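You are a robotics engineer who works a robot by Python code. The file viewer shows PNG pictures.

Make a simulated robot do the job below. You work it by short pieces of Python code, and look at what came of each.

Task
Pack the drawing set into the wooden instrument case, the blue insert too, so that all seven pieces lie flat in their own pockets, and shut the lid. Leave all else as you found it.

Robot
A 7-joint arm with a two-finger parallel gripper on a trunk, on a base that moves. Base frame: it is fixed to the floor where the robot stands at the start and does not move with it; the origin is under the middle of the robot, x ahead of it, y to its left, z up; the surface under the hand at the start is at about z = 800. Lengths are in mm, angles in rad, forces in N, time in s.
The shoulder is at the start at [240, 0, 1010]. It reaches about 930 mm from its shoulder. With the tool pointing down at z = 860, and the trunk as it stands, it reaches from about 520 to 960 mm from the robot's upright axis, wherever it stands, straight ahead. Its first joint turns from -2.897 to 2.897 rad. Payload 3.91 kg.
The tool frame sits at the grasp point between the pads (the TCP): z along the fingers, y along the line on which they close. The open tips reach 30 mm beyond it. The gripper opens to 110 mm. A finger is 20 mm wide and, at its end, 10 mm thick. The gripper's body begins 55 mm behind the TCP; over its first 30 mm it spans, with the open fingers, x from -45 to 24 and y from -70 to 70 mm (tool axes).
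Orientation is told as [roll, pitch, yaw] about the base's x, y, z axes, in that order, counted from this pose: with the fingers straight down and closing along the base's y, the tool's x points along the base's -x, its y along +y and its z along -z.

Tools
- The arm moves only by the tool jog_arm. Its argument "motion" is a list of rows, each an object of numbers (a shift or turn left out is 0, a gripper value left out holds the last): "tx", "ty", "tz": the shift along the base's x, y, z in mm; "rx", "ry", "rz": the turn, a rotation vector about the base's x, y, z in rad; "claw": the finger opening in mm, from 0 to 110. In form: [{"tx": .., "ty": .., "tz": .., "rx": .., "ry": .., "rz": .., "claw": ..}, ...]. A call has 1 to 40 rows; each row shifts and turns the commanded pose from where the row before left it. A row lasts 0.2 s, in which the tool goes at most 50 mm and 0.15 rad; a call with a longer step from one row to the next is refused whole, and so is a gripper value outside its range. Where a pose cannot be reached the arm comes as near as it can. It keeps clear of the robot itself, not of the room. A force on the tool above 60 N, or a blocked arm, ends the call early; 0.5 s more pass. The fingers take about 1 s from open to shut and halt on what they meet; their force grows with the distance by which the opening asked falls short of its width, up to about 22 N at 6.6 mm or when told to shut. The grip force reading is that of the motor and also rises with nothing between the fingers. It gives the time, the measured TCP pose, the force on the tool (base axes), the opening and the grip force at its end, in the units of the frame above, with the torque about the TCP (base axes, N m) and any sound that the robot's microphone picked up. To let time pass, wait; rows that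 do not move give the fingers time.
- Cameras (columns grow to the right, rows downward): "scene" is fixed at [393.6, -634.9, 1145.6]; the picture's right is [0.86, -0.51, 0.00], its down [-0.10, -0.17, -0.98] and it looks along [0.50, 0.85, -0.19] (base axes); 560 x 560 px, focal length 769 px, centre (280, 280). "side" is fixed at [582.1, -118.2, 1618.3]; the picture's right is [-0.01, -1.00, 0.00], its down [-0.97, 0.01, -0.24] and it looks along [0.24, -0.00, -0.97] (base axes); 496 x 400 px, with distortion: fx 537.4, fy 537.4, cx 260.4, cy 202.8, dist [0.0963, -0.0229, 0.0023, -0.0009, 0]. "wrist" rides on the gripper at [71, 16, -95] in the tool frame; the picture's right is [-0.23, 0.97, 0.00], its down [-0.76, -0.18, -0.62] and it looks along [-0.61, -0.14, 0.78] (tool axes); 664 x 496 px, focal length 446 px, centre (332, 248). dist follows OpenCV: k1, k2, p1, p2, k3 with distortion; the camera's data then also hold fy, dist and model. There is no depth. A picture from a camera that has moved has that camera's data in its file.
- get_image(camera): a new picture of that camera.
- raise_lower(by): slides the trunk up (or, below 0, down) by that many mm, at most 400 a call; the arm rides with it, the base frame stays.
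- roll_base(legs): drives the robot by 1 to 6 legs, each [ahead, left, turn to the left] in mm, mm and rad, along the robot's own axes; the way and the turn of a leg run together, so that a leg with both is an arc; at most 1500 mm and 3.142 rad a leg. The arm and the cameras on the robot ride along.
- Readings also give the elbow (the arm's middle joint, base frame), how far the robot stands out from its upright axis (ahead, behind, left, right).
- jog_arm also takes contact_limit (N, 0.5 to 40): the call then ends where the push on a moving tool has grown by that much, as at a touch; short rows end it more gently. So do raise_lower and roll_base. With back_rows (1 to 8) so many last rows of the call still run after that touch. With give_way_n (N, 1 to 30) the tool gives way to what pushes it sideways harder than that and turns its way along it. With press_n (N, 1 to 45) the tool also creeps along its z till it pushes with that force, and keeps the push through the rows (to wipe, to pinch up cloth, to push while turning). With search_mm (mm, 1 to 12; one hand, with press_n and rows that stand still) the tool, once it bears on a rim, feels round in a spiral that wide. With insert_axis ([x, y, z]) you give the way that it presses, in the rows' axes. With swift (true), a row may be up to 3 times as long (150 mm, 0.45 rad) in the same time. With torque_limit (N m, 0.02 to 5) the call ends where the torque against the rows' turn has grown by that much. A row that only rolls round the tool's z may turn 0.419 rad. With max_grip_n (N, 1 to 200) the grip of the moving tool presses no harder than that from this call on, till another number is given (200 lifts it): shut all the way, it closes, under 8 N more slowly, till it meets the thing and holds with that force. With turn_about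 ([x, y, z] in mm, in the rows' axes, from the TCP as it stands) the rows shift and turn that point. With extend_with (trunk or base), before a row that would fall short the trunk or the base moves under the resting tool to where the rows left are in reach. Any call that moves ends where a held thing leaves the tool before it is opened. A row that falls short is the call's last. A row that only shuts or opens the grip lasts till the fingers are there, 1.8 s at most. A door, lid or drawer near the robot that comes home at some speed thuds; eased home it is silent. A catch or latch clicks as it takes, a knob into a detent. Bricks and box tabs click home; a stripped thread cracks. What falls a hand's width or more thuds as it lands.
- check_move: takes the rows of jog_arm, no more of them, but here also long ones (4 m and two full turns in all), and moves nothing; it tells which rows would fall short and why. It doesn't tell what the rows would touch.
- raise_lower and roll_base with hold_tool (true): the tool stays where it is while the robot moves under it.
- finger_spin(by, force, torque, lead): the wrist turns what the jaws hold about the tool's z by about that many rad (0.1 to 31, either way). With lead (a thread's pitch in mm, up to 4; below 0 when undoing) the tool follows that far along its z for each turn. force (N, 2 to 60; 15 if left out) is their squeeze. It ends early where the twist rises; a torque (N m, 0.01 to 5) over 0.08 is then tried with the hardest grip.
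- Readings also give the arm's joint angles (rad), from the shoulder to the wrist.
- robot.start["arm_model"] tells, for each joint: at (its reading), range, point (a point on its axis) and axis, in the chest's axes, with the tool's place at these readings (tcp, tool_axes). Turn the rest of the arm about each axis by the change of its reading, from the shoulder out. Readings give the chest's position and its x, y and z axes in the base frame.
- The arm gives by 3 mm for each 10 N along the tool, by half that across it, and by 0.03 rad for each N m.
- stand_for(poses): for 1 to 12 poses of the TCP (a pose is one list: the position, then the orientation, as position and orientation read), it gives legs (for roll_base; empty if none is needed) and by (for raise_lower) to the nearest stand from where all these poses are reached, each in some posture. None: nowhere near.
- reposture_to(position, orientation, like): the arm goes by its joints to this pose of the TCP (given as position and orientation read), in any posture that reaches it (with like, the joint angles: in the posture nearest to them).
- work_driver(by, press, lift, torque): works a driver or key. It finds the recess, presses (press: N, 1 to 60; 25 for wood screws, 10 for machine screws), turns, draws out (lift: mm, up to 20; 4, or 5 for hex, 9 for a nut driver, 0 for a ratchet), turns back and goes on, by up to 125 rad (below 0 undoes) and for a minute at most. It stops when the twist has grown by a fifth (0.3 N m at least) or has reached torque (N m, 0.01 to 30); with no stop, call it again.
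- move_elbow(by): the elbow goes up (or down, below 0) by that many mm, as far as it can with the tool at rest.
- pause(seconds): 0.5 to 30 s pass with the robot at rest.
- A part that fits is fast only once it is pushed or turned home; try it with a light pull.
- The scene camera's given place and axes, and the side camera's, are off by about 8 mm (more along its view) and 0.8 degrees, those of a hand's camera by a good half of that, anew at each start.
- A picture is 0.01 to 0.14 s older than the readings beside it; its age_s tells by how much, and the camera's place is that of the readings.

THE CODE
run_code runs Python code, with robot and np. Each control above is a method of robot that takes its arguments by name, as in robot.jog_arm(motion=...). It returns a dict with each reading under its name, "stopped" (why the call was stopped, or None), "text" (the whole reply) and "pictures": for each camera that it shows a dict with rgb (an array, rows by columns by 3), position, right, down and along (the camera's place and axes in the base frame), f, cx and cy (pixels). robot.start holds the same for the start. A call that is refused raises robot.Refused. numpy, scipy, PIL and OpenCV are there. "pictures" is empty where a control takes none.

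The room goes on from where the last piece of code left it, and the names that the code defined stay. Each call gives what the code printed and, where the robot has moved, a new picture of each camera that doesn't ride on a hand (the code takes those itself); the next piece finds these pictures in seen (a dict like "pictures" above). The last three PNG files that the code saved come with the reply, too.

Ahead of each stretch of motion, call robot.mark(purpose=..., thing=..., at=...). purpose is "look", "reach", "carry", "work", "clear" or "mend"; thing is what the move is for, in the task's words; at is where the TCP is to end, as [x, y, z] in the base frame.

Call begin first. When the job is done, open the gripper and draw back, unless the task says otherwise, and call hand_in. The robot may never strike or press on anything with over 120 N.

Request:
begin()

```text
The code runs in /workdir/runs/start0.
clock: 0.0
position: [649.3, -153.9, 1049.4]
orientation: [0.0, 0.0, 0.0]
ft_force: [0.2, 0.7, -0.7]
ft_torque: [-0.04, -0.05, -0.04]
opening: 110.2
gripper_force: 0.0
joint angles: [-0.654, 1.981, 1.229, 1.81, 1.082, 1.777, 1.862]
elbow: [518.4, 170.4, 1164.2]
trunk travel left (down, up): [-525.0, 157.0]
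robot x, y, heading: [-1.7, 1.9, -0.002]
stands out: [694.0, 340.0, 340.0, 340.0]
chest position: [139.7, 0.1, 1009.3]
chest axes: [[1.0, 0.0, 0.0], [0.0, 1.0, 0.0], [0.0, 0.0, 1.0]]
at 0 s; pictures: scene, side
```

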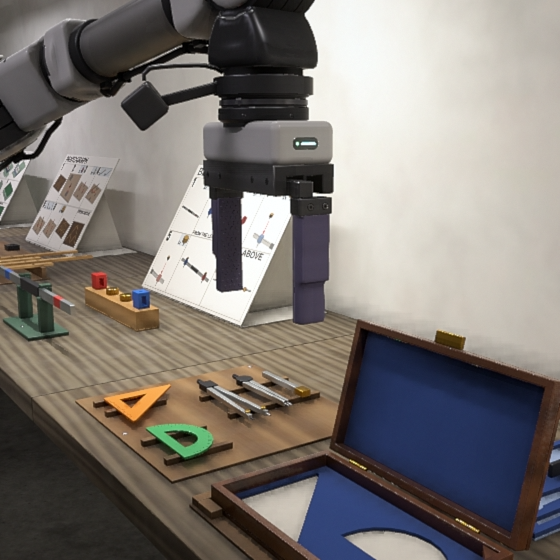

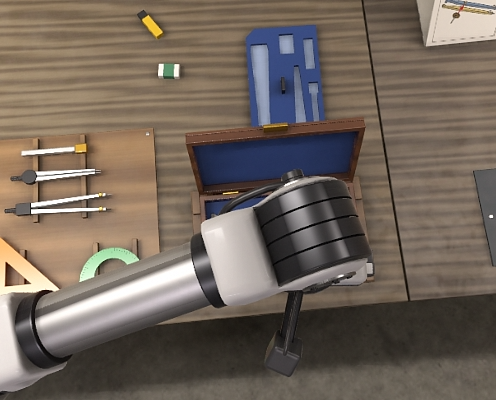

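```python
from PIL import Image
import numpy as np, cv2, json
print(robot.start.keys())
print(robot.start['arm_model'])
def save(pic,name,scale=2,box=None):
    im=Image.fromarray(np.asarray(pic['rgb']).astype(np.uint8))
    if box: im=im.crop(box)
    im=im.resize((int(im.width*scale),int(im.height*scale)),Image.LANCZOS)
    im.save(name)
P0={}
for c in ['scene','side','wrist']:
    r=robot.get_image(camera=c)
    print(r.keys())
    p=r['pictures'][c]; P0[c]=p
    print({k:v for k,v in p.items() if k!='rgb'})
    save(p,c+'0.png',2 if c!='side' else 2.5)
```

```text
dict_keys(['stopped', 'text', 'clock', 'position', 'orientation', 'ft_force', 'ft_torque', 'opening', 'gripper_force', 'joint angles', 'elbow', 'trunk travel left (down, up)', 'robot x, y, heading', 'stands out', 'chest position', 'chest axes', 'pictures', 'arm_model'])
{'at': [-0.6545, 1.98043, 1.22784, 1.81026, 1.08158, 1.77692, 1.86227], 'range': [[-2.86234, 2.86234], [-1.15192, 2.16421], [-2.56563, 2.56563], [0.03491, 2.56563], [-2.86234, 2.86234], [-2.00713, 2.00713], [-3.00197, 3.00197]], 'point': [[100.0, 0.0, 100.0], [100.0, 0.0, 0.0], [178.6, 60.3, 43.0], [378.5, 171.8, 154.2], [439.7, 76.0, 194.1], [508.5, -153.5, 244.3], [508.5, -153.6, 174.3]], 'axis': [[0.0, 0.0, -1.0], [0.6087, -0.7934, 0.0], [0.7278, 0.5584, 0.3982], [0.5022, -0.0384, -0.8639], [0.2811, -0.9375, 0.2051], [0.9579, 0.2872, 0.0002], [0.0003, -0.0005, -1.0]], 'slides': [False, False, False, False, False, False, False], 'tcp': [508.6, -153.6, 39.3], 'tool_axes': [[-1.0, 0.0002, -0.0003], [0.0002, 1.0, -0.0005], [0.0003, -0.0005, -1.0]]}
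dict_keys(['stopped', 'text', 'taken', 'pictures'])
{'position': array([ 393.6, -634.9, 1145.6]), 'right': array([ 0.8619, -0.507 ,  0.    ]), 'down': array([-0.0977, -0.1661, -0.9812]), 'along': array([ 0.4975,  0.8458, -0.1927]), 'f': 769.3, 'cx': 280.0, 'cy': 280.0, 'age_s': 0.106}
dict_keys(['stopped', 'text', 'taken', 'pictures'])
{'position': array([ 582.1, -118.2, 1618.3]), 'right': array([-0.0107, -0.9999,  0.    ]), 'down': array([-0.9718,  0.0104, -0.2355]), 'along': array([ 0.2355, -0.0025, -0.9719]), 'f': 537.4, 'cx': 260.4, 'cy': 202.8, 'fy': 537.4, 'dist': array([ 0.0963, -0.0229,  0.0023, -0.0009,  0.    ]), 'model': 'radial', 'age_s': 0.135}
dict_keys(['stopped', 'text', 'taken', 'pictures'])
{'position': array([ 576.1, -138.2, 1143.9]), 'right': array([ 0.2267,  0.974 , -0.0013]), 'down': array([ 0.7605, -0.1761,  0.625 ]), 'along': array([ 0.6086, -0.1427, -0.7806]), 'f': 446.0, 'cx': 332.0, 'cy': 248.0, 'age_s': 0.112}
at 0 s; pictures: scene0.png, side0.png, wrist0.png
```

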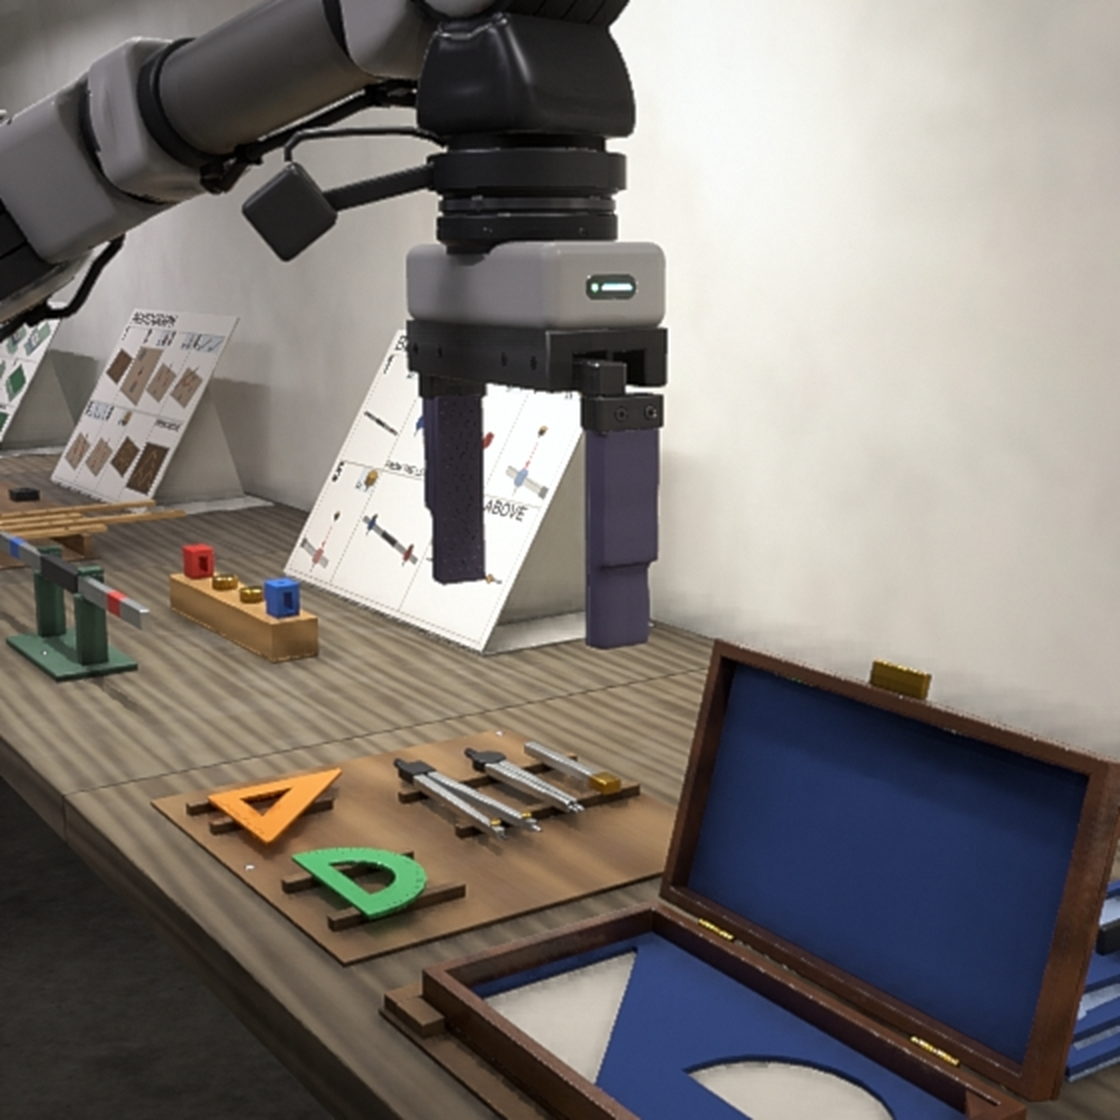

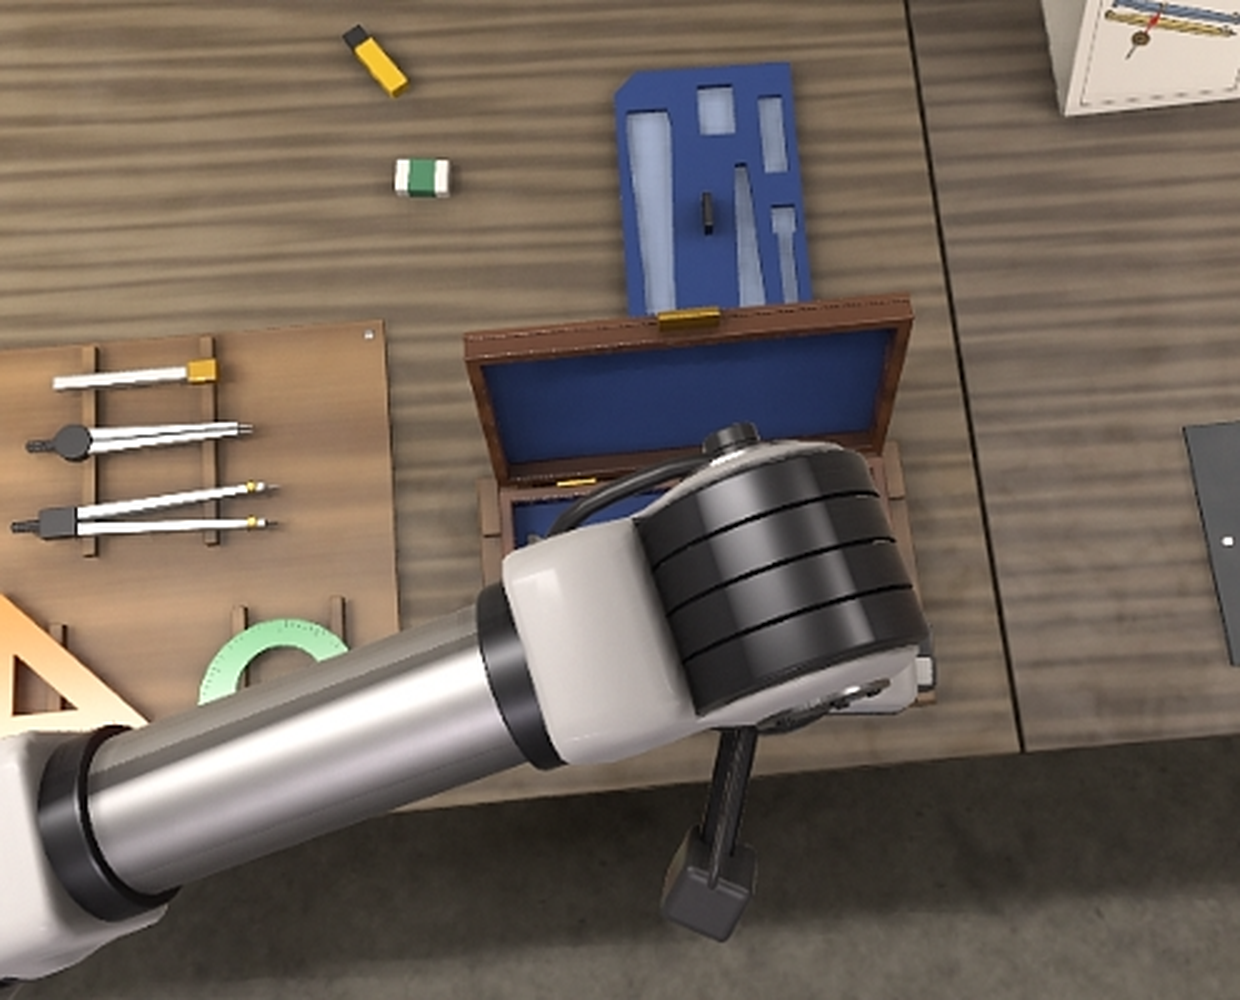

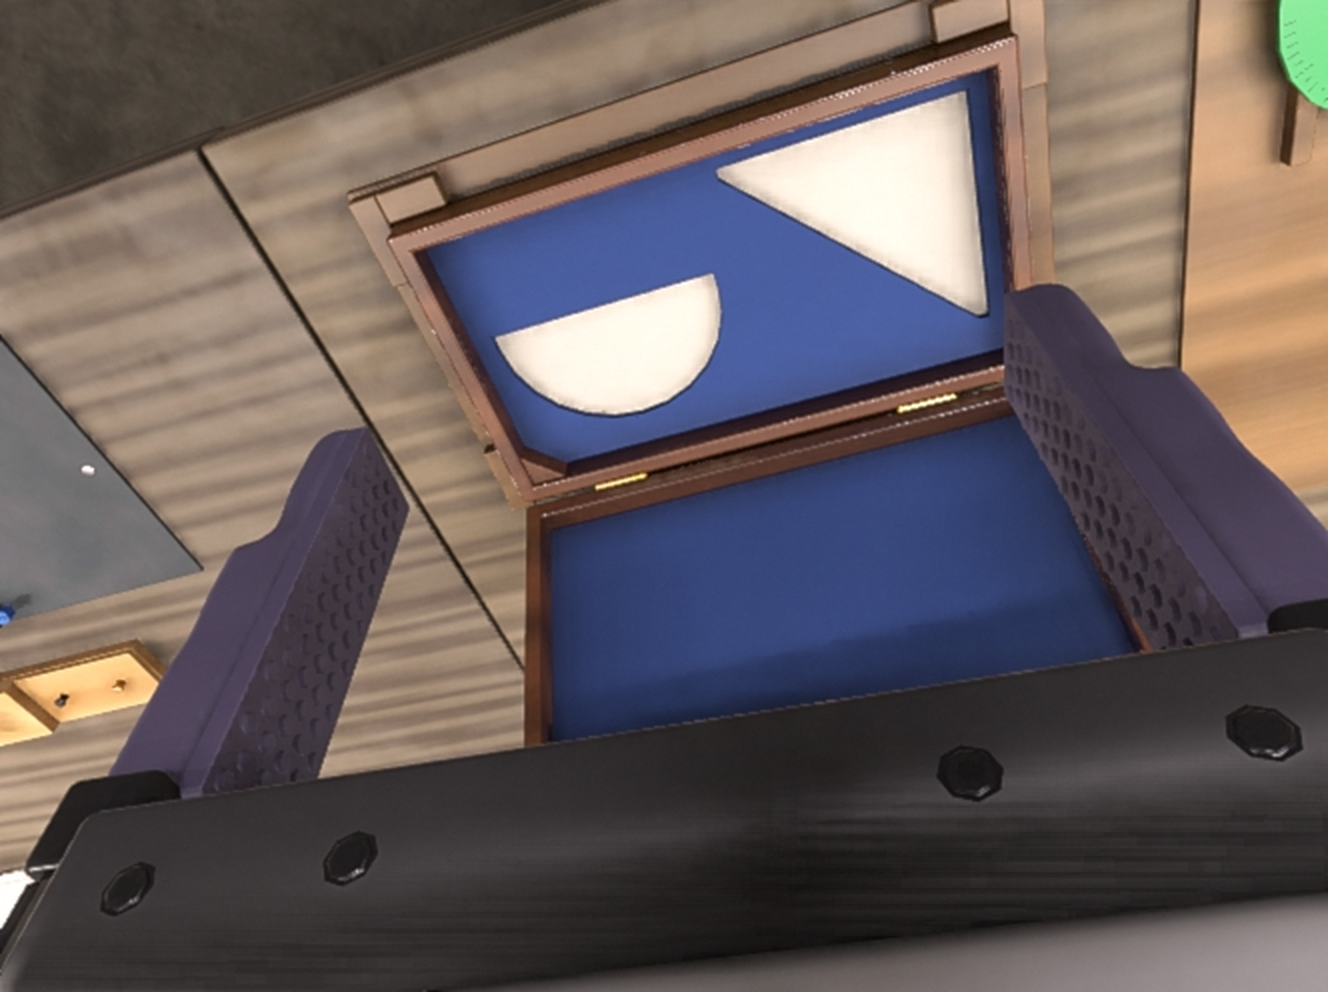

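```python
from scipy.spatial.transform import Rotation as Rot
def grab(c,n=6):
    ims=[];p=None
    for i in range(n):
        p=robot.get_image(camera=c)['pictures'][c]; ims.append(np.asarray(p['rgb']).astype(float))
    p=dict(p); p['rgb']=np.mean(ims,0); p['sd']=np.std(ims,0).mean()
    return p
for c in ['scene','side','wrist']:
    P0[c]=grab(c); print(c,P0[c]['sd'])
from PIL import ImageDraw
def zoom(pic,name,box,scale=6,grid=10,marks=None,gamma=1.0,lines=None):
    a=np.clip(np.asarray(pic['rgb'],float),0,255)
    a=(255*(a/255)**gamma).astype(np.uint8)
    im=Image.fromarray(a).crop(box)
    im=im.resize((int(im.width*scale),int(im.height*scale)),Image.BICUBIC)
    d=ImageDraw.Draw(im)
    # continuous coords: pixel i covers [i,i+1)
    if grid:
        for x in range((box[0]//grid+1)*grid,box[2],grid):
            X=(x-box[0])*scale; d.line([(X,0),(X,8)],fill=(255,255,0)); d.text((X+2,8),str(x),fill=(255,255,0))
        for y in range((box[1]//grid+1)*grid,box[3],grid):
            Y=(y-box[1])*scale; d.line([(0,Y),(8,Y)],fill=(255,255,0)); d.text((10,Y-5),str(y),fill=(255,255,0))
    if marks is not None:
        for m in marks:
            X=(m[0]-box[0])*scale;Y=(m[1]-box[1])*scale
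            d.line([(X-5,Y),(X+5,Y)],fill=(255,0,0));d.line([(X,Y-5),(X,Y+5)],fill=(255,0,0))
    if lines is not None:
        for L in lines:
            d.line([((m[0]-box[0])*scale,(m[1]-box[1])*scale) for m in L],fill=(255,0,0))
    if name: im.save(name)
    return im
zoom(P0['scene'],'a.png',(70,350,340,490),5)
zoom(P0['side'],'b.png',(0,120,170,310),6)
zoom(P0['side'],'c.png',(125,0,345,140),6)
```

```text
scene 0.6607272240909272
side 0.6621641149304374
wrist 2.3160862877957884
at 0 s; pictures: a.png, b.png, c.png
```

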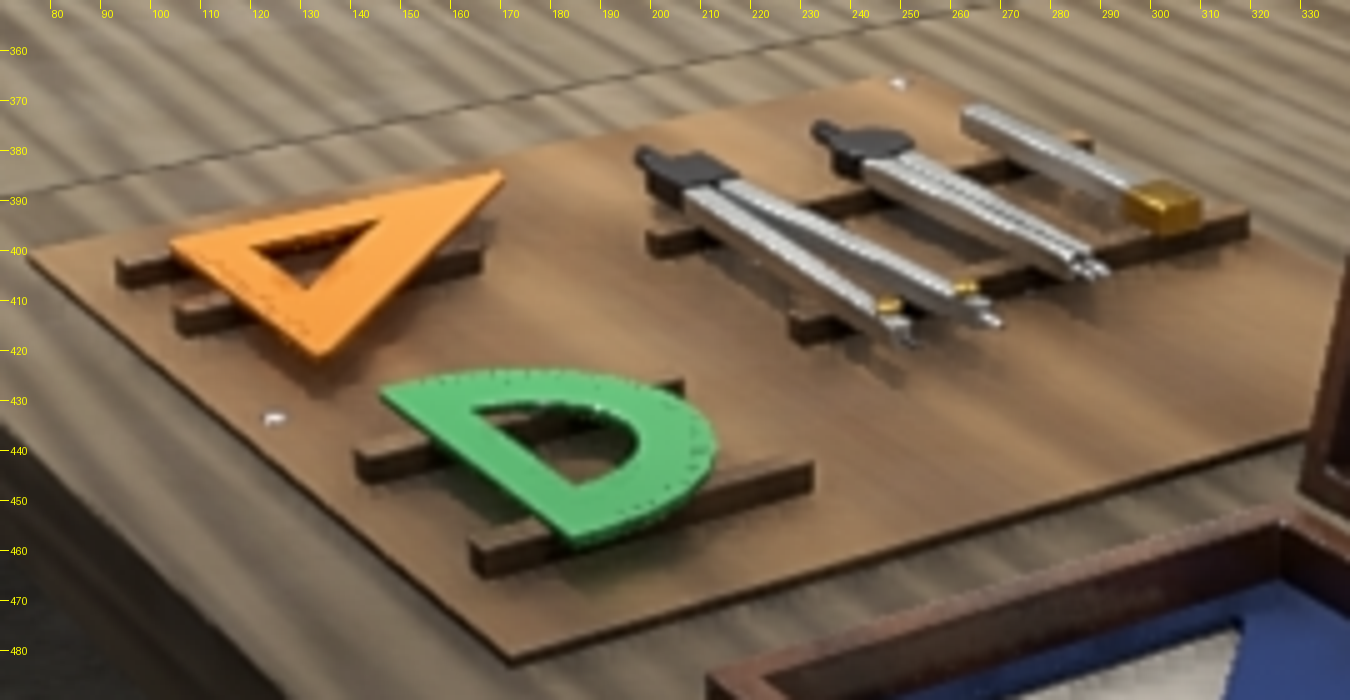

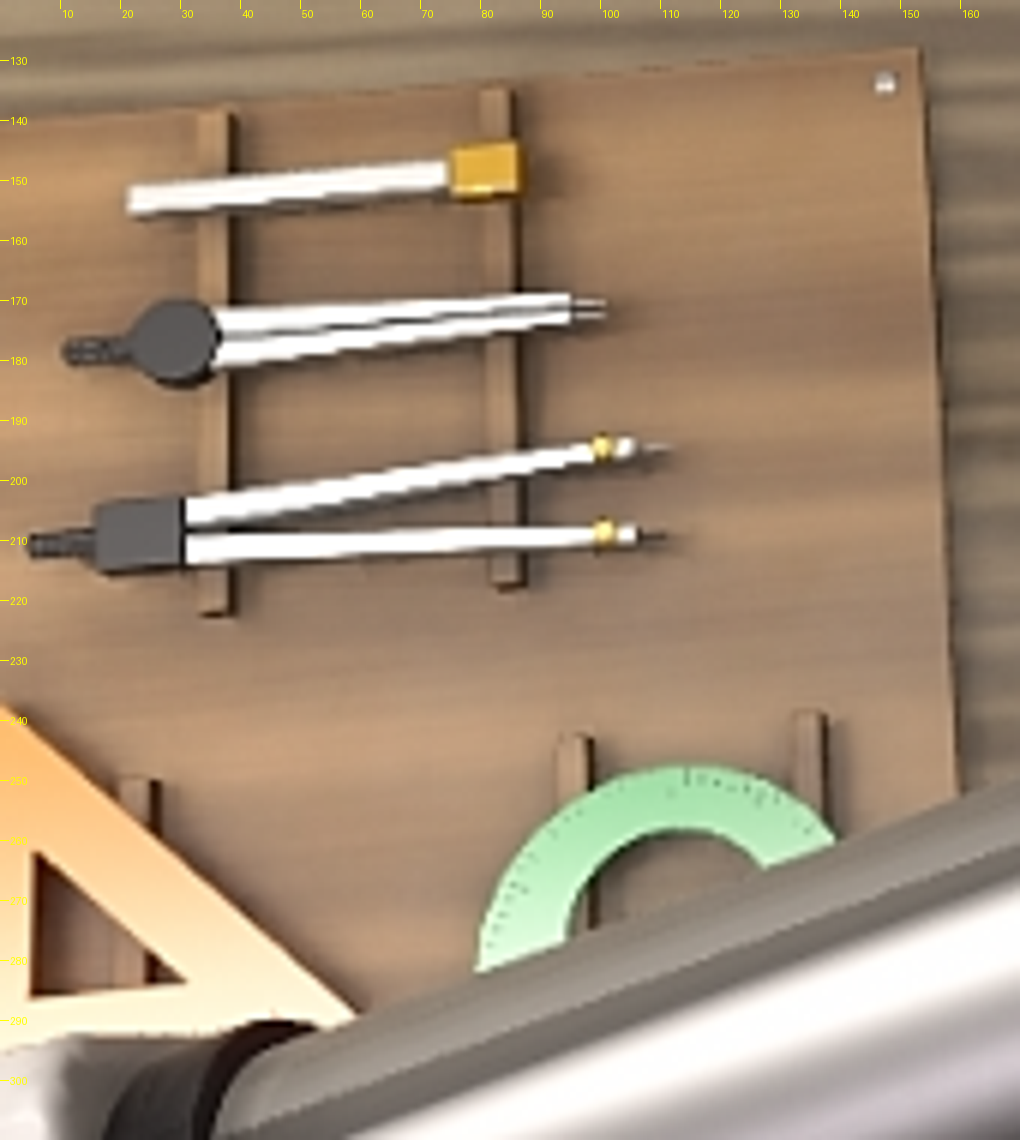

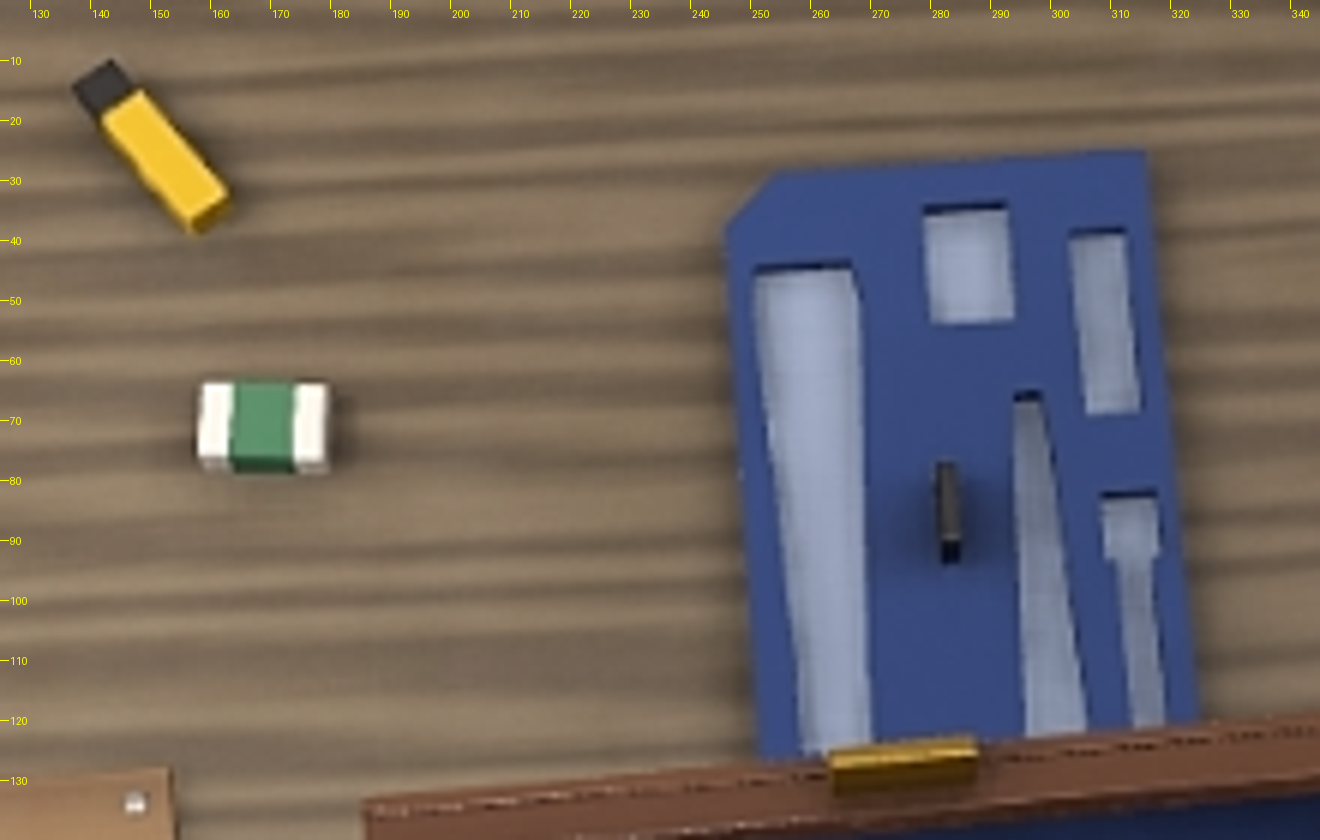

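```python
zoom(P0['scene'],'a.png',(180,430,400,560),6,gamma=0.7)
zoom(P0['scene'],'b.png',(320,310,560,560),5,gamma=0.7)
zoom(P0['wrist'],'c.png',(165,0,545,275),3.6,grid=20)
```

```text
at 0 s; pictures: a.png, b.png, c.png
```

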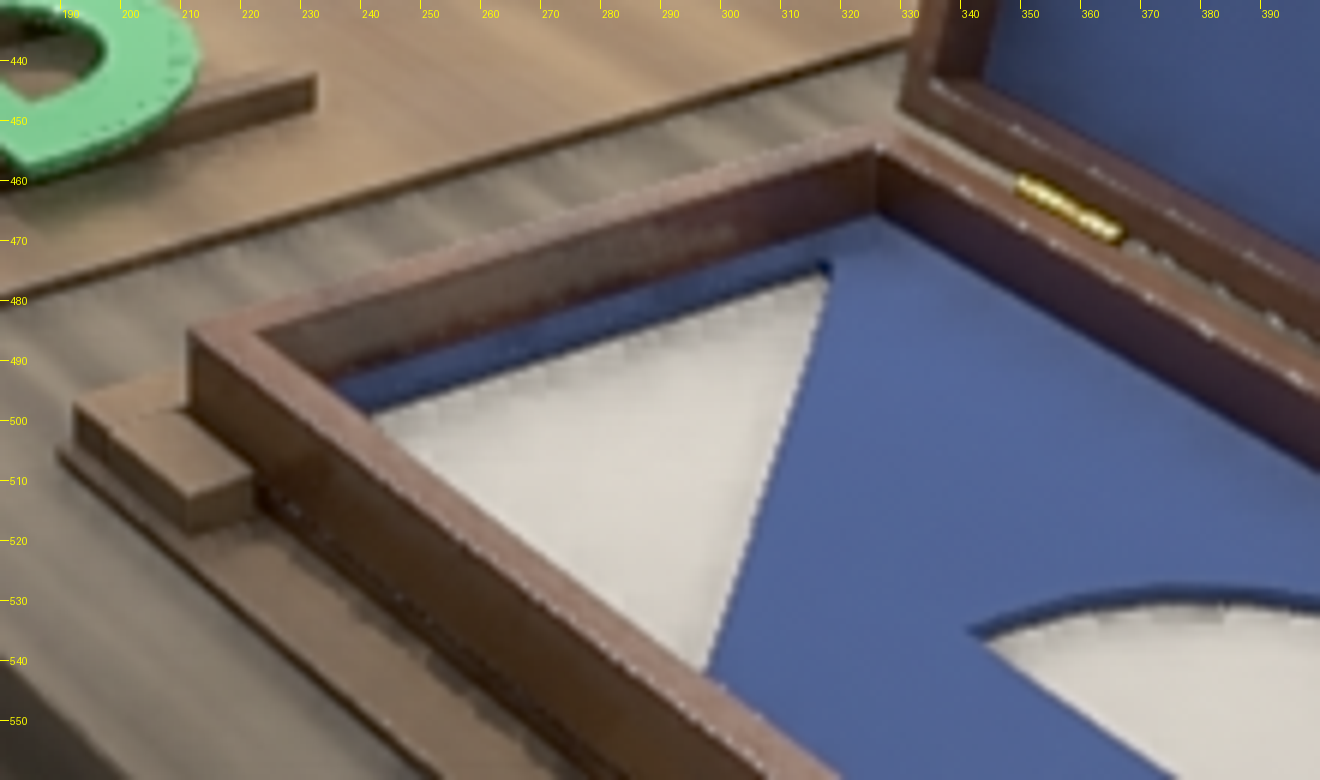

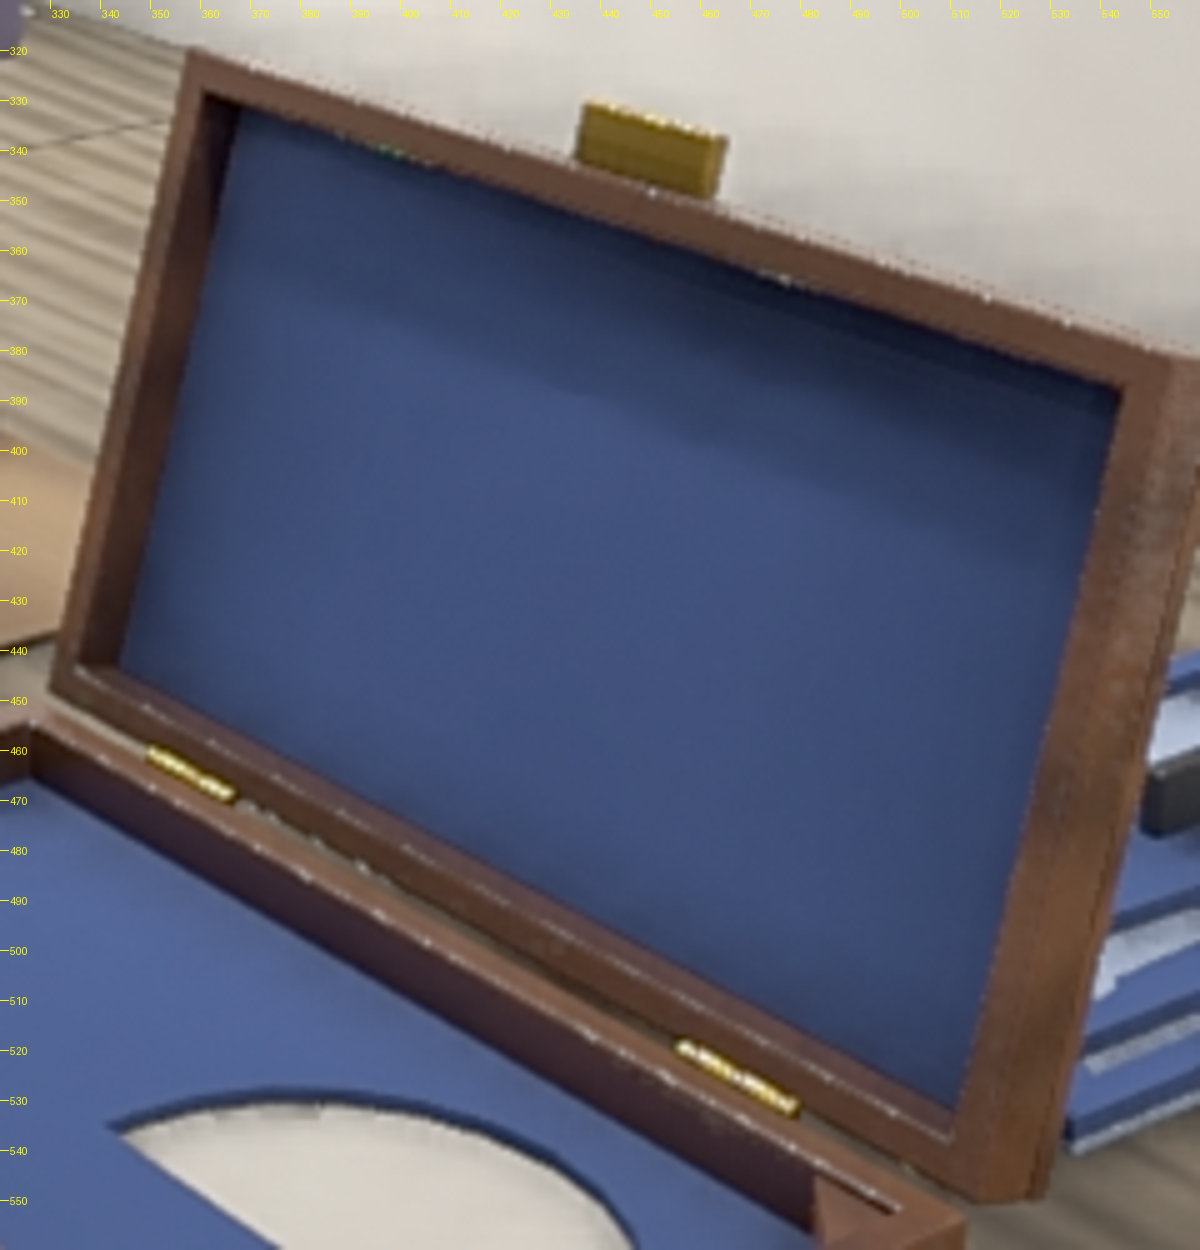

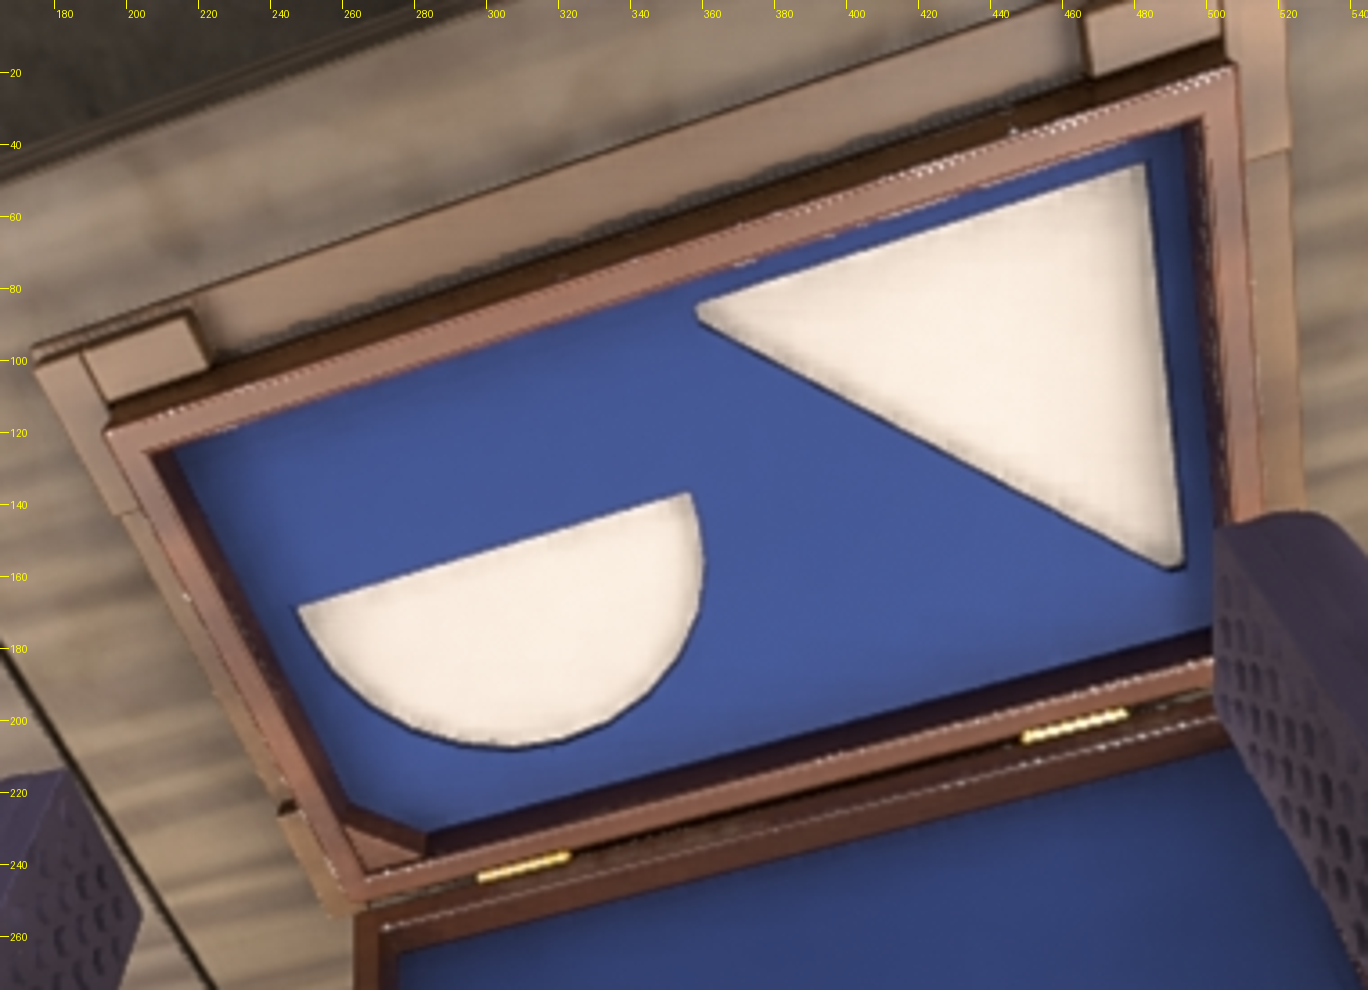

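```python
def camR(p): 
    M=np.array([p['right'],p['down'],p['along']],float)
    U,_,V=np.linalg.svd(M); return U@V
def proj(p,X):
    X=np.asarray(X,float); c=(X-p['position'])@camR(p).T
    x=c[...,0]/c[...,2]; y=c[...,1]/c[...,2]
    if 'dist' in p:
        k1,k2,p1,p2,k3=p['dist']; r2=x*x+y*y; k=1+k1*r2+k2*r2*r2+k3*r2**3
        x,y=x*k+2*p1*x*y+p2*(r2+2*x*x), y*k+p1*(r2+2*y*y)+2*p2*x*y
    return np.stack([p['f']*x+p['cx'],p['f']*y+p['cy']],-1)
def ray(p,uv):
    uv=np.asarray(uv,float)
    x0=(uv[...,0]-p['cx'])/p['f']; y0=(uv[...,1]-p['cy'])/p['f']; x,y=x0,y0
    if 'dist' in p:
        k1,k2,p1,p2,k3=p['dist']
        for i in range(20):
            r2=x*x+y*y; k=1+k1*r2+k2*r2*r2+k3*r2**3
            x,y=(x0-2*p1*x*y-p2*(r2+2*x*x))/k,(y0-p1*(r2+2*y*y)-2*p2*x*y)/k
    d=np.stack([x,y,np.ones_like(x)],-1)@camR(p)
    return d/np.linalg.norm(d,axis=-1,keepdims=True)
def onz(p,uv,z):
    d=ray(p,uv); t=(z-p['position'][2])/d[...,2]; return p['position']+d*t[...,None]
def tri(*obs):
    A=np.zeros((3,3));b=np.zeros(3)
    for p,uv in obs:
        d=ray(p,uv); M=np.eye(3)-np.outer(d,d); A+=M; b+=M@p['position']
    X=np.linalg.solve(A,b)
    return X,[np.round(proj(p,X)-uv,1) for p,uv in obs]
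np.set_printoptions(precision=2,suppress=True,linewidth=160)
S,D,W=P0['scene'],P0['side'],P0['wrist']
print('case outer FL',tri((S,(211.5,485)),(W,(508.5,17.5))))
print('case inner FL',tri((S,(222.5,485.3)),(W,(498.5,32.5))))
print('tri tip',tri((S,(318,473.5)),(W,(493.5,158))))
print('prot corner',tri((S,(341,535)),(W,(356.5,136.5))))
print('hinge L',tri((S,(358,465)),(W,(463.5,201.5)),(D,(230.5,193))))
print('hinge R',tri((S,(467.5,525.5)),(W,(310.5,240.5))))
print('lid TL',tri((S,(357.5,319.5)),(D,(186,143.5))))
print('lid TR',tri((S,(554,381)),(D,(365,127))))
print('mat corner pin',tri((S,(249.5,366.5)),(D,(147.5,133.5))))
print('compass brass',tri((S,(247.5,410.5)),(D,(100.3,208.3))),tri((S,(263,407)),(D,(100.3,194.3))))
print('div head',tri((S,(244.5,378.5)),(D,(29.5,176.8))))
print('pen head',tri((S,(302.5,388.5)),(D,(80.5,147.5))))
print('tri hole',tri((S,(146,393.7)),(D,(5.5,261.5))),tri((S,(120,399.3)),(D,(5,286.3))),tri((S,(131.3,407.7)),(D,(31.5,283.7))))
for n,uv in dict(ra=(104,398.7),tipx=(171,384.3),tipy=(133.5,420.7),h0=(120,399.3),hx=(146,393.7),hy=(131.3,407.7),pL=(146,428),pR=(185,457.5)).items(): print(n,onz(S,uv,812))
for n,uv in dict(lead0=(140,12),lead1=(160,35),er=(169,70),fin=(283,84),c1=(316,25),c2=(254,29),c3=(246,38),c4=(324.5,120)).items(): print(n,onz(D,uv,810))
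```

```text
case outer FL (array([666.05, -43.77, 828.6 ]), [array([-3.1,  0.7]), array([-1.5,  5. ])])
case inner FL (array([673.81, -50.13, 828.94]), [array([-3.3,  0.8]), array([-1.4,  5.2])])
tri tip (array([775.94, -50.03, 814.58]), [array([-4.1,  2.1]), array([-1.2,  5.5])])
prot corner (array([ 731.14, -155.19,  813.95]), [array([-3.4,  1.7]), array([-0.5,  4.1])])
hinge L (array([796.58, -78.8 , 830.69]), [array([-9.2,  1.4]), array([-1.1,  0. ]), array([ 2.4, -5. ])])
hinge R (array([ 814.88, -214.58,  826.5 ]), [array([-3.3,  2.7]), array([-0.4,  3.8])])
lid TL (array([830.  , -28.64, 957.66]), [array([-8.4,  1.7]), array([ 3.4, -5.6])])
lid TR (array([ 846.46, -260.88,  958.26]), [array([-6.7,  2.1]), array([ 2.6, -3.1])])
mat corner pin (array([810.83,  52.03, 905.55]), [array([ 41. , -12.1]), array([-12.2,  31.2])])
compass brass (array([778.56, 115.4 , 825.65]), [array([-9.6,  1. ]), array([ 3.5, -6.6])]) (array([800.16, 116.85, 825.24]), [array([-9.3,  1. ]), array([ 3.5, -6.4])])
div head (array([830.24, 223.14, 824.59]), [array([-9.4,  0.9]), array([ 4.1, -7.2])])
pen head (array([875.8 , 151.15, 823.98]), [array([-8.9,  1.3]), array([ 3.7, -6.3])])
tri hole (array([703.39, 247.52, 820.03]), [array([-10.1,   0.2]), array([ 4.2, -7.9])]) (array([668.02, 244.03, 820.49]), [array([-10.7,   0. ]), array([ 4.3, -8.5])]) (array([670.15, 207.48, 820.89]), [array([-10.4,   0.2]), array([ 3.9, -7.9])])
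ra [670.12 272.66 812.  ]
tipx [764.47 281.79 812.  ]
tipy [676.4  182.54 812.  ]
h0 [686.78 260.32 812.  ]
hx [722.46 263.52 812.  ]
hy [688.82 224.65 812.  ]
pL [680.93 154.01 812.  ]
pR [686.93  57.65 812.  ]
lead0 [1107.68   76.74  810.  ]
lead1 [1065.69   42.67  810.  ]
er [1002.89   26.52  810.  ]
fin [ 976.77 -159.27  810.  ]
c1 [1081.93 -216.25  810.  ]
c2 [1075.93 -112.91  810.  ]
c3 [1059.64  -99.49  810.  ]
c4 [ 913.51 -224.54  810.  ]
at 0 s; pictures: none, as the robot has not moved
```

```python
zoom(S,'a.png',(190,100,350,335),5,gamma=0.55)
zoom(W,'b.png',(0,130,664,496),2,grid=20,gamma=0.7)
T0=np.array(robot.start['position'])
for n,d in dict(tipN1=(-10,-55,-30),tipN2=(-10,-65,-30),tipN3=(10,-65,-30),tipF1=(-10,55,-30),tipF2=(10,55,-30),tipF3=(-10,65,-30),b1=(-24,-55,55),b2=(-24,55,55),b3=(24,-55,55)).items(): print(n,proj(S,T0+d),proj(W,T0+d))
h=np.pi/2
print(robot.stand_for(poses=[[1087,60,840,0,0,0.6],[1003,26,840,0,0,h],[977,-159,850,0,0,0],[715,225,840,0,0,-0.7],[700,-90,845,0,0,-0.7],[700,-230,850,0,0,-h]]))
```

```text
tipN1 [273.61 324.12] [165.61 195.04]
tipN2 [281.33 327.43] [137.7  200.89]
tipN3 [307.39 323.55] [165.23 247.07]
tipF1 [203.09 293.85] [512.98 122.2 ]
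tipF2 [226.09 291.16] [511.71 180.67]
tipF3 [197.74 291.55] [548.77 114.7 ]
b1 [254.11 195.72] [-30.88 406.47]
b2 [183.87 184.94] [732.04 294.92]
b3 [318.05 192.58] [123.53 522.9 ]
{'stopped': None, 'text': 'legs: [[225.0, 75.0, 0.0]]\nby: 0.0', 'legs': [[225.0, 75.0, 0.0]], 'by': 0.0, 'pictures': {}}
at 0 s; pictures: scene, side, a.png, b.png
```

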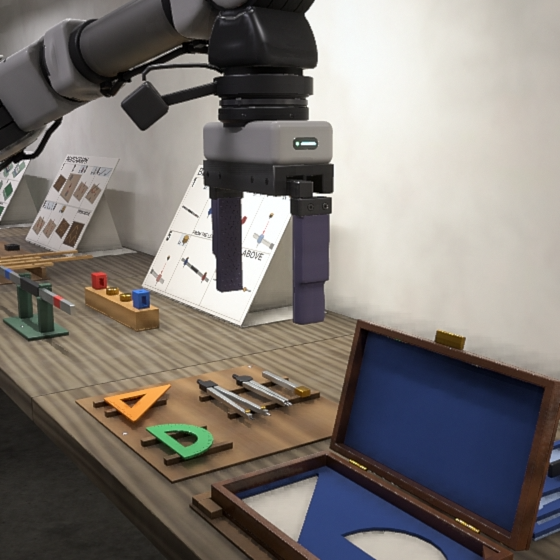

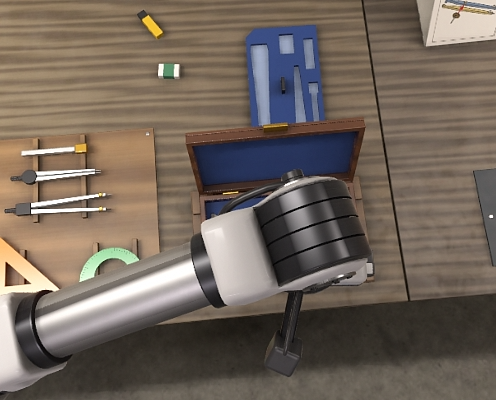

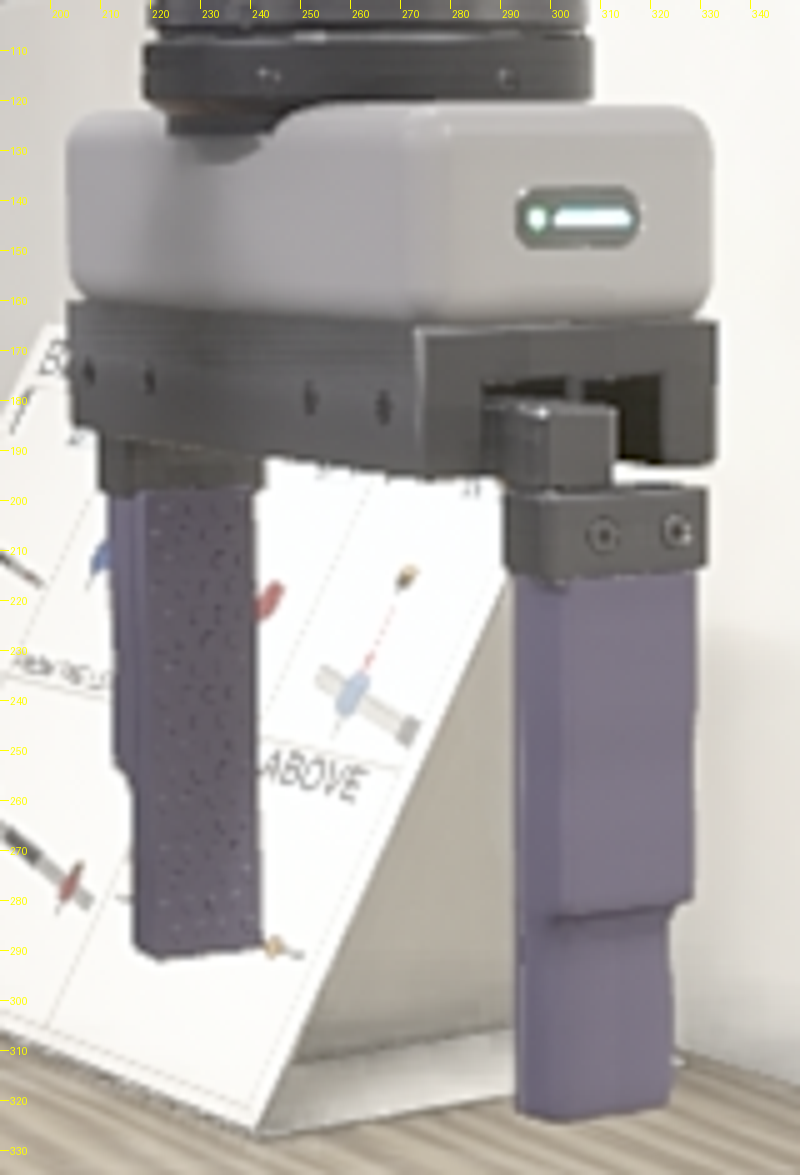

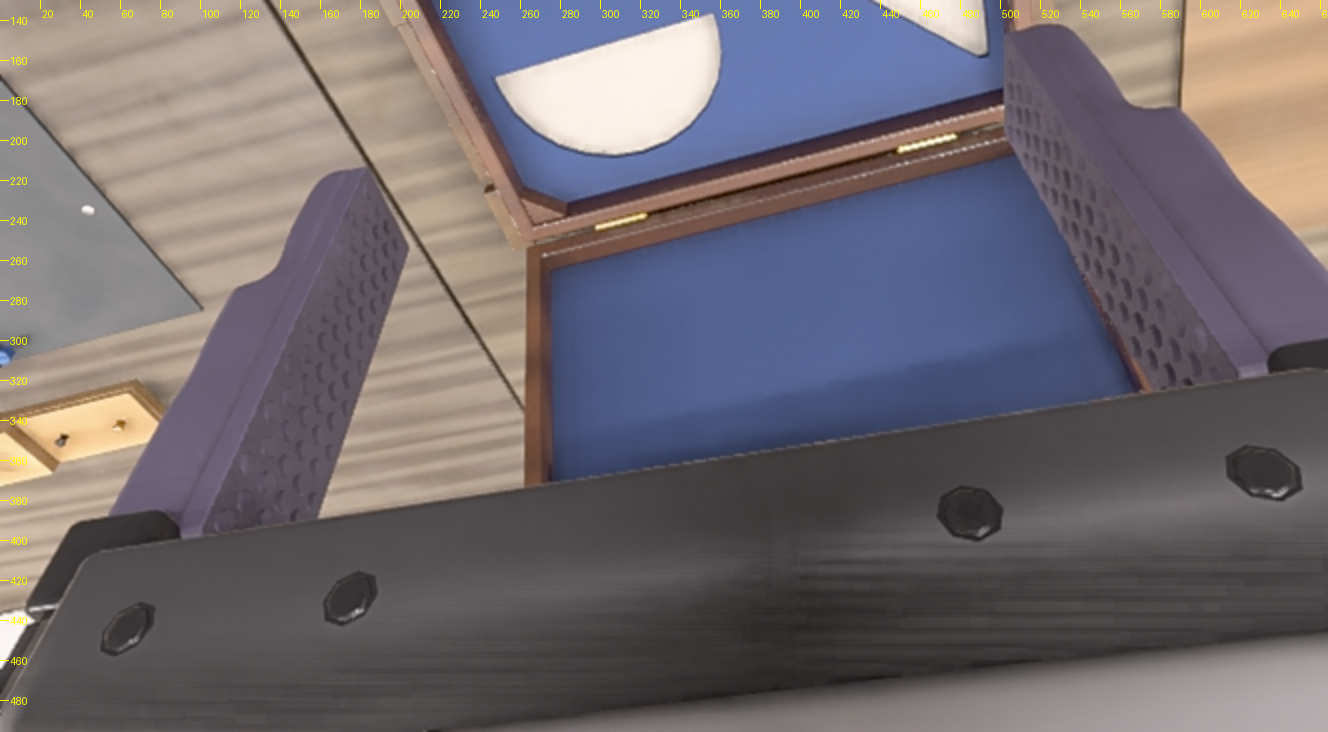

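```python
seq=[(715,225,900,49),(715,225,840,49),(715,225,900,49),(705,-85,900,49),(705,-85,845,49),(705,-85,900,49),(700,100,900,94),(700,100,840,94),(700,100,900,94),(755,-200,900,94),(755,-200,845,94),(750,-160,1040,120),(977,-159,1040,184),(977,-159,845,184),(977,-159,1060,184),(745,-155,1060,94),(745,-155,855,94),(745,-155,920,94),(790,200,900,94),(790,200,842,94),(780,-130,900,94),(780,-130,856,94),(780,-130,920,94),(880,170,842,94),(700,-100,900,94),(700,-100,856,94),(800,50,920,94),(1003,26,832,94),(800,50,920,94),(735,-230,900,94),(735,-230,856,94),(800,50,920,60),(1087,60,880,39),(1087,60,832,39),(800,50,920,60),(700,-225,900,94),(700,-225,856,94)]
for roll in [(150,0),(180,0),(180,40),(210,40)]:
    cur=np.array([*T0,0.]);rows=[]
    for s in seq:
        t=np.array([s[0]-roll[0],s[1]-roll[1],s[2],np.radians(s[3])]);d=t-cur;cur=t
        rows.append(dict(tx=d[0],ty=d[1],tz=d[2],rz=d[3]))
    # within the length allowed
    for a,b in [(0,17),(17,28),(28,len(rows))]:
        rr=rows[a:b]
        if a>0:
            f={k:sum(r[k] for r in rows[:a+1]) for k in rows[0]}; rr=[f]+rr[1:]
        try: print(roll,a,robot.check_move(motion=rr)['text'])
        except robot.Refused as e: print(roll,a,'ref',e)
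```

```text
(150, 0) 0 every row is in reach
(150, 0) 17 every row is in reach
(150, 0) 28 every row is in reach
(180, 0) 0 every row is in reach
(180, 0) 17 every row is in reach
(180, 0) 28 every row is in reach
(180, 40) 0 every row is in reach
(180, 40) 17 every row is in reach
(180, 40) 28 every row is in reach
(210, 40) 0 would fall short: row 7, 8, 9 (row 7: joint 4 at its end (1 is at the shoulder); short by 92.0 mm and 0.384 rad; another posture of the arm reaches the last pose; with extend_with the robot looks for a place from which the rows are in reach)
(210, 40) 17 every row is in reach
(210, 40) 28 every row is in reach
at 0 s; pictures: scene, side
```

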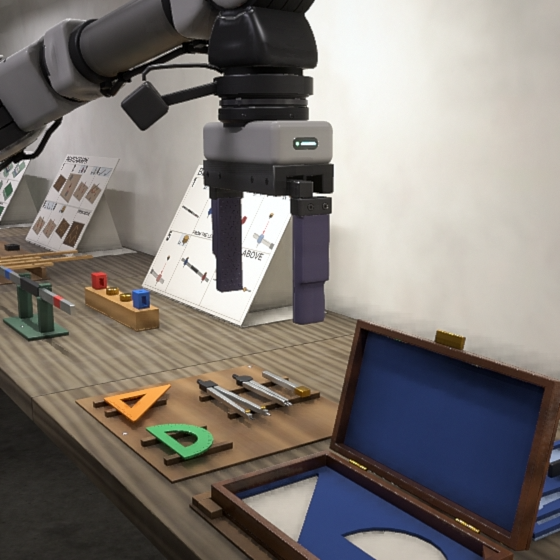

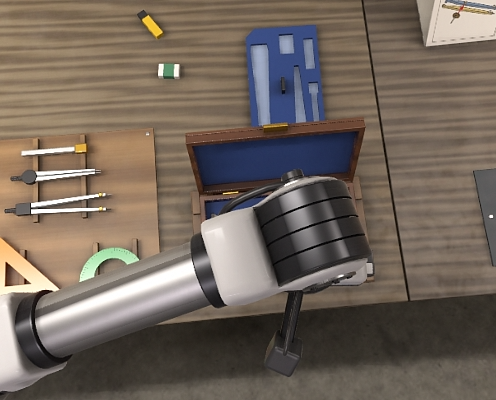

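```python
VIEWS={}
def pose(r): return np.array(r['position'],float),np.array(r['orientation'],float)
def record(name,r,cams=('wrist','scene','side'),n=4):
    v=dict(pos=np.array(r['position'],float),ori=np.array(r['orientation'],float),opening=r['opening'],q=r['joint angles'])
    for c in cams: v[c]=grab(c,n)
    VIEWS[name]=v; return v
VIEWS['v0']=dict(pos=T0,ori=np.array(robot.start['orientation'],float),opening=110.2,**P0)
robot.mark(purpose='reach',thing='set square',at=[715,225,845])
r=robot.roll_base(legs=[[150,0,0]])
print(r['text'])
v=record('v1',r); save(v['wrist'],'a.png',2)
print({k:x for k,x in v['wrist'].items() if k!='rgb'})
```

```text
clock: 1.7
position: [800.3, -152.7, 1047.5]
orientation: [0.0, 0.0, 0.001]
ft_force: [-0.6, -0.6, -0.6]
ft_torque: [0.01, 0.01, 0.02]
opening: 110.2
gripper_force: 0.0
joint angles: [-0.654, 1.981, 1.229, 1.81, 1.082, 1.777, 1.862]
elbow: [670.2, 173.1, 1164.5]
trunk travel left (down, up): [-525.0, 157.0]
robot x, y, heading: [152.0, -0.5, -0.0]
stands out: [694.0, 340.0, 340.0, 340.0]
chest position: [291.5, 0.6, 1010.1]
chest axes: [[1.0, 0.002, -0.0002], [-0.002, 1.0, 0.0], [0.0002, 0.0, 1.0]]
{'position': array([ 728.5, -136.4, 1143.6]), 'right': array([ 0.22,  0.97, -0.  ]), 'down': array([ 0.76, -0.17,  0.62]), 'along': array([ 0.61, -0.14, -0.78]), 'f': 446.0, 'cx': 332.0, 'cy': 248.0, 'age_s': 0.117, 'sd': np.float64(5.578871991885894)}
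at 2 s; pictures: scene, side, a.png
```

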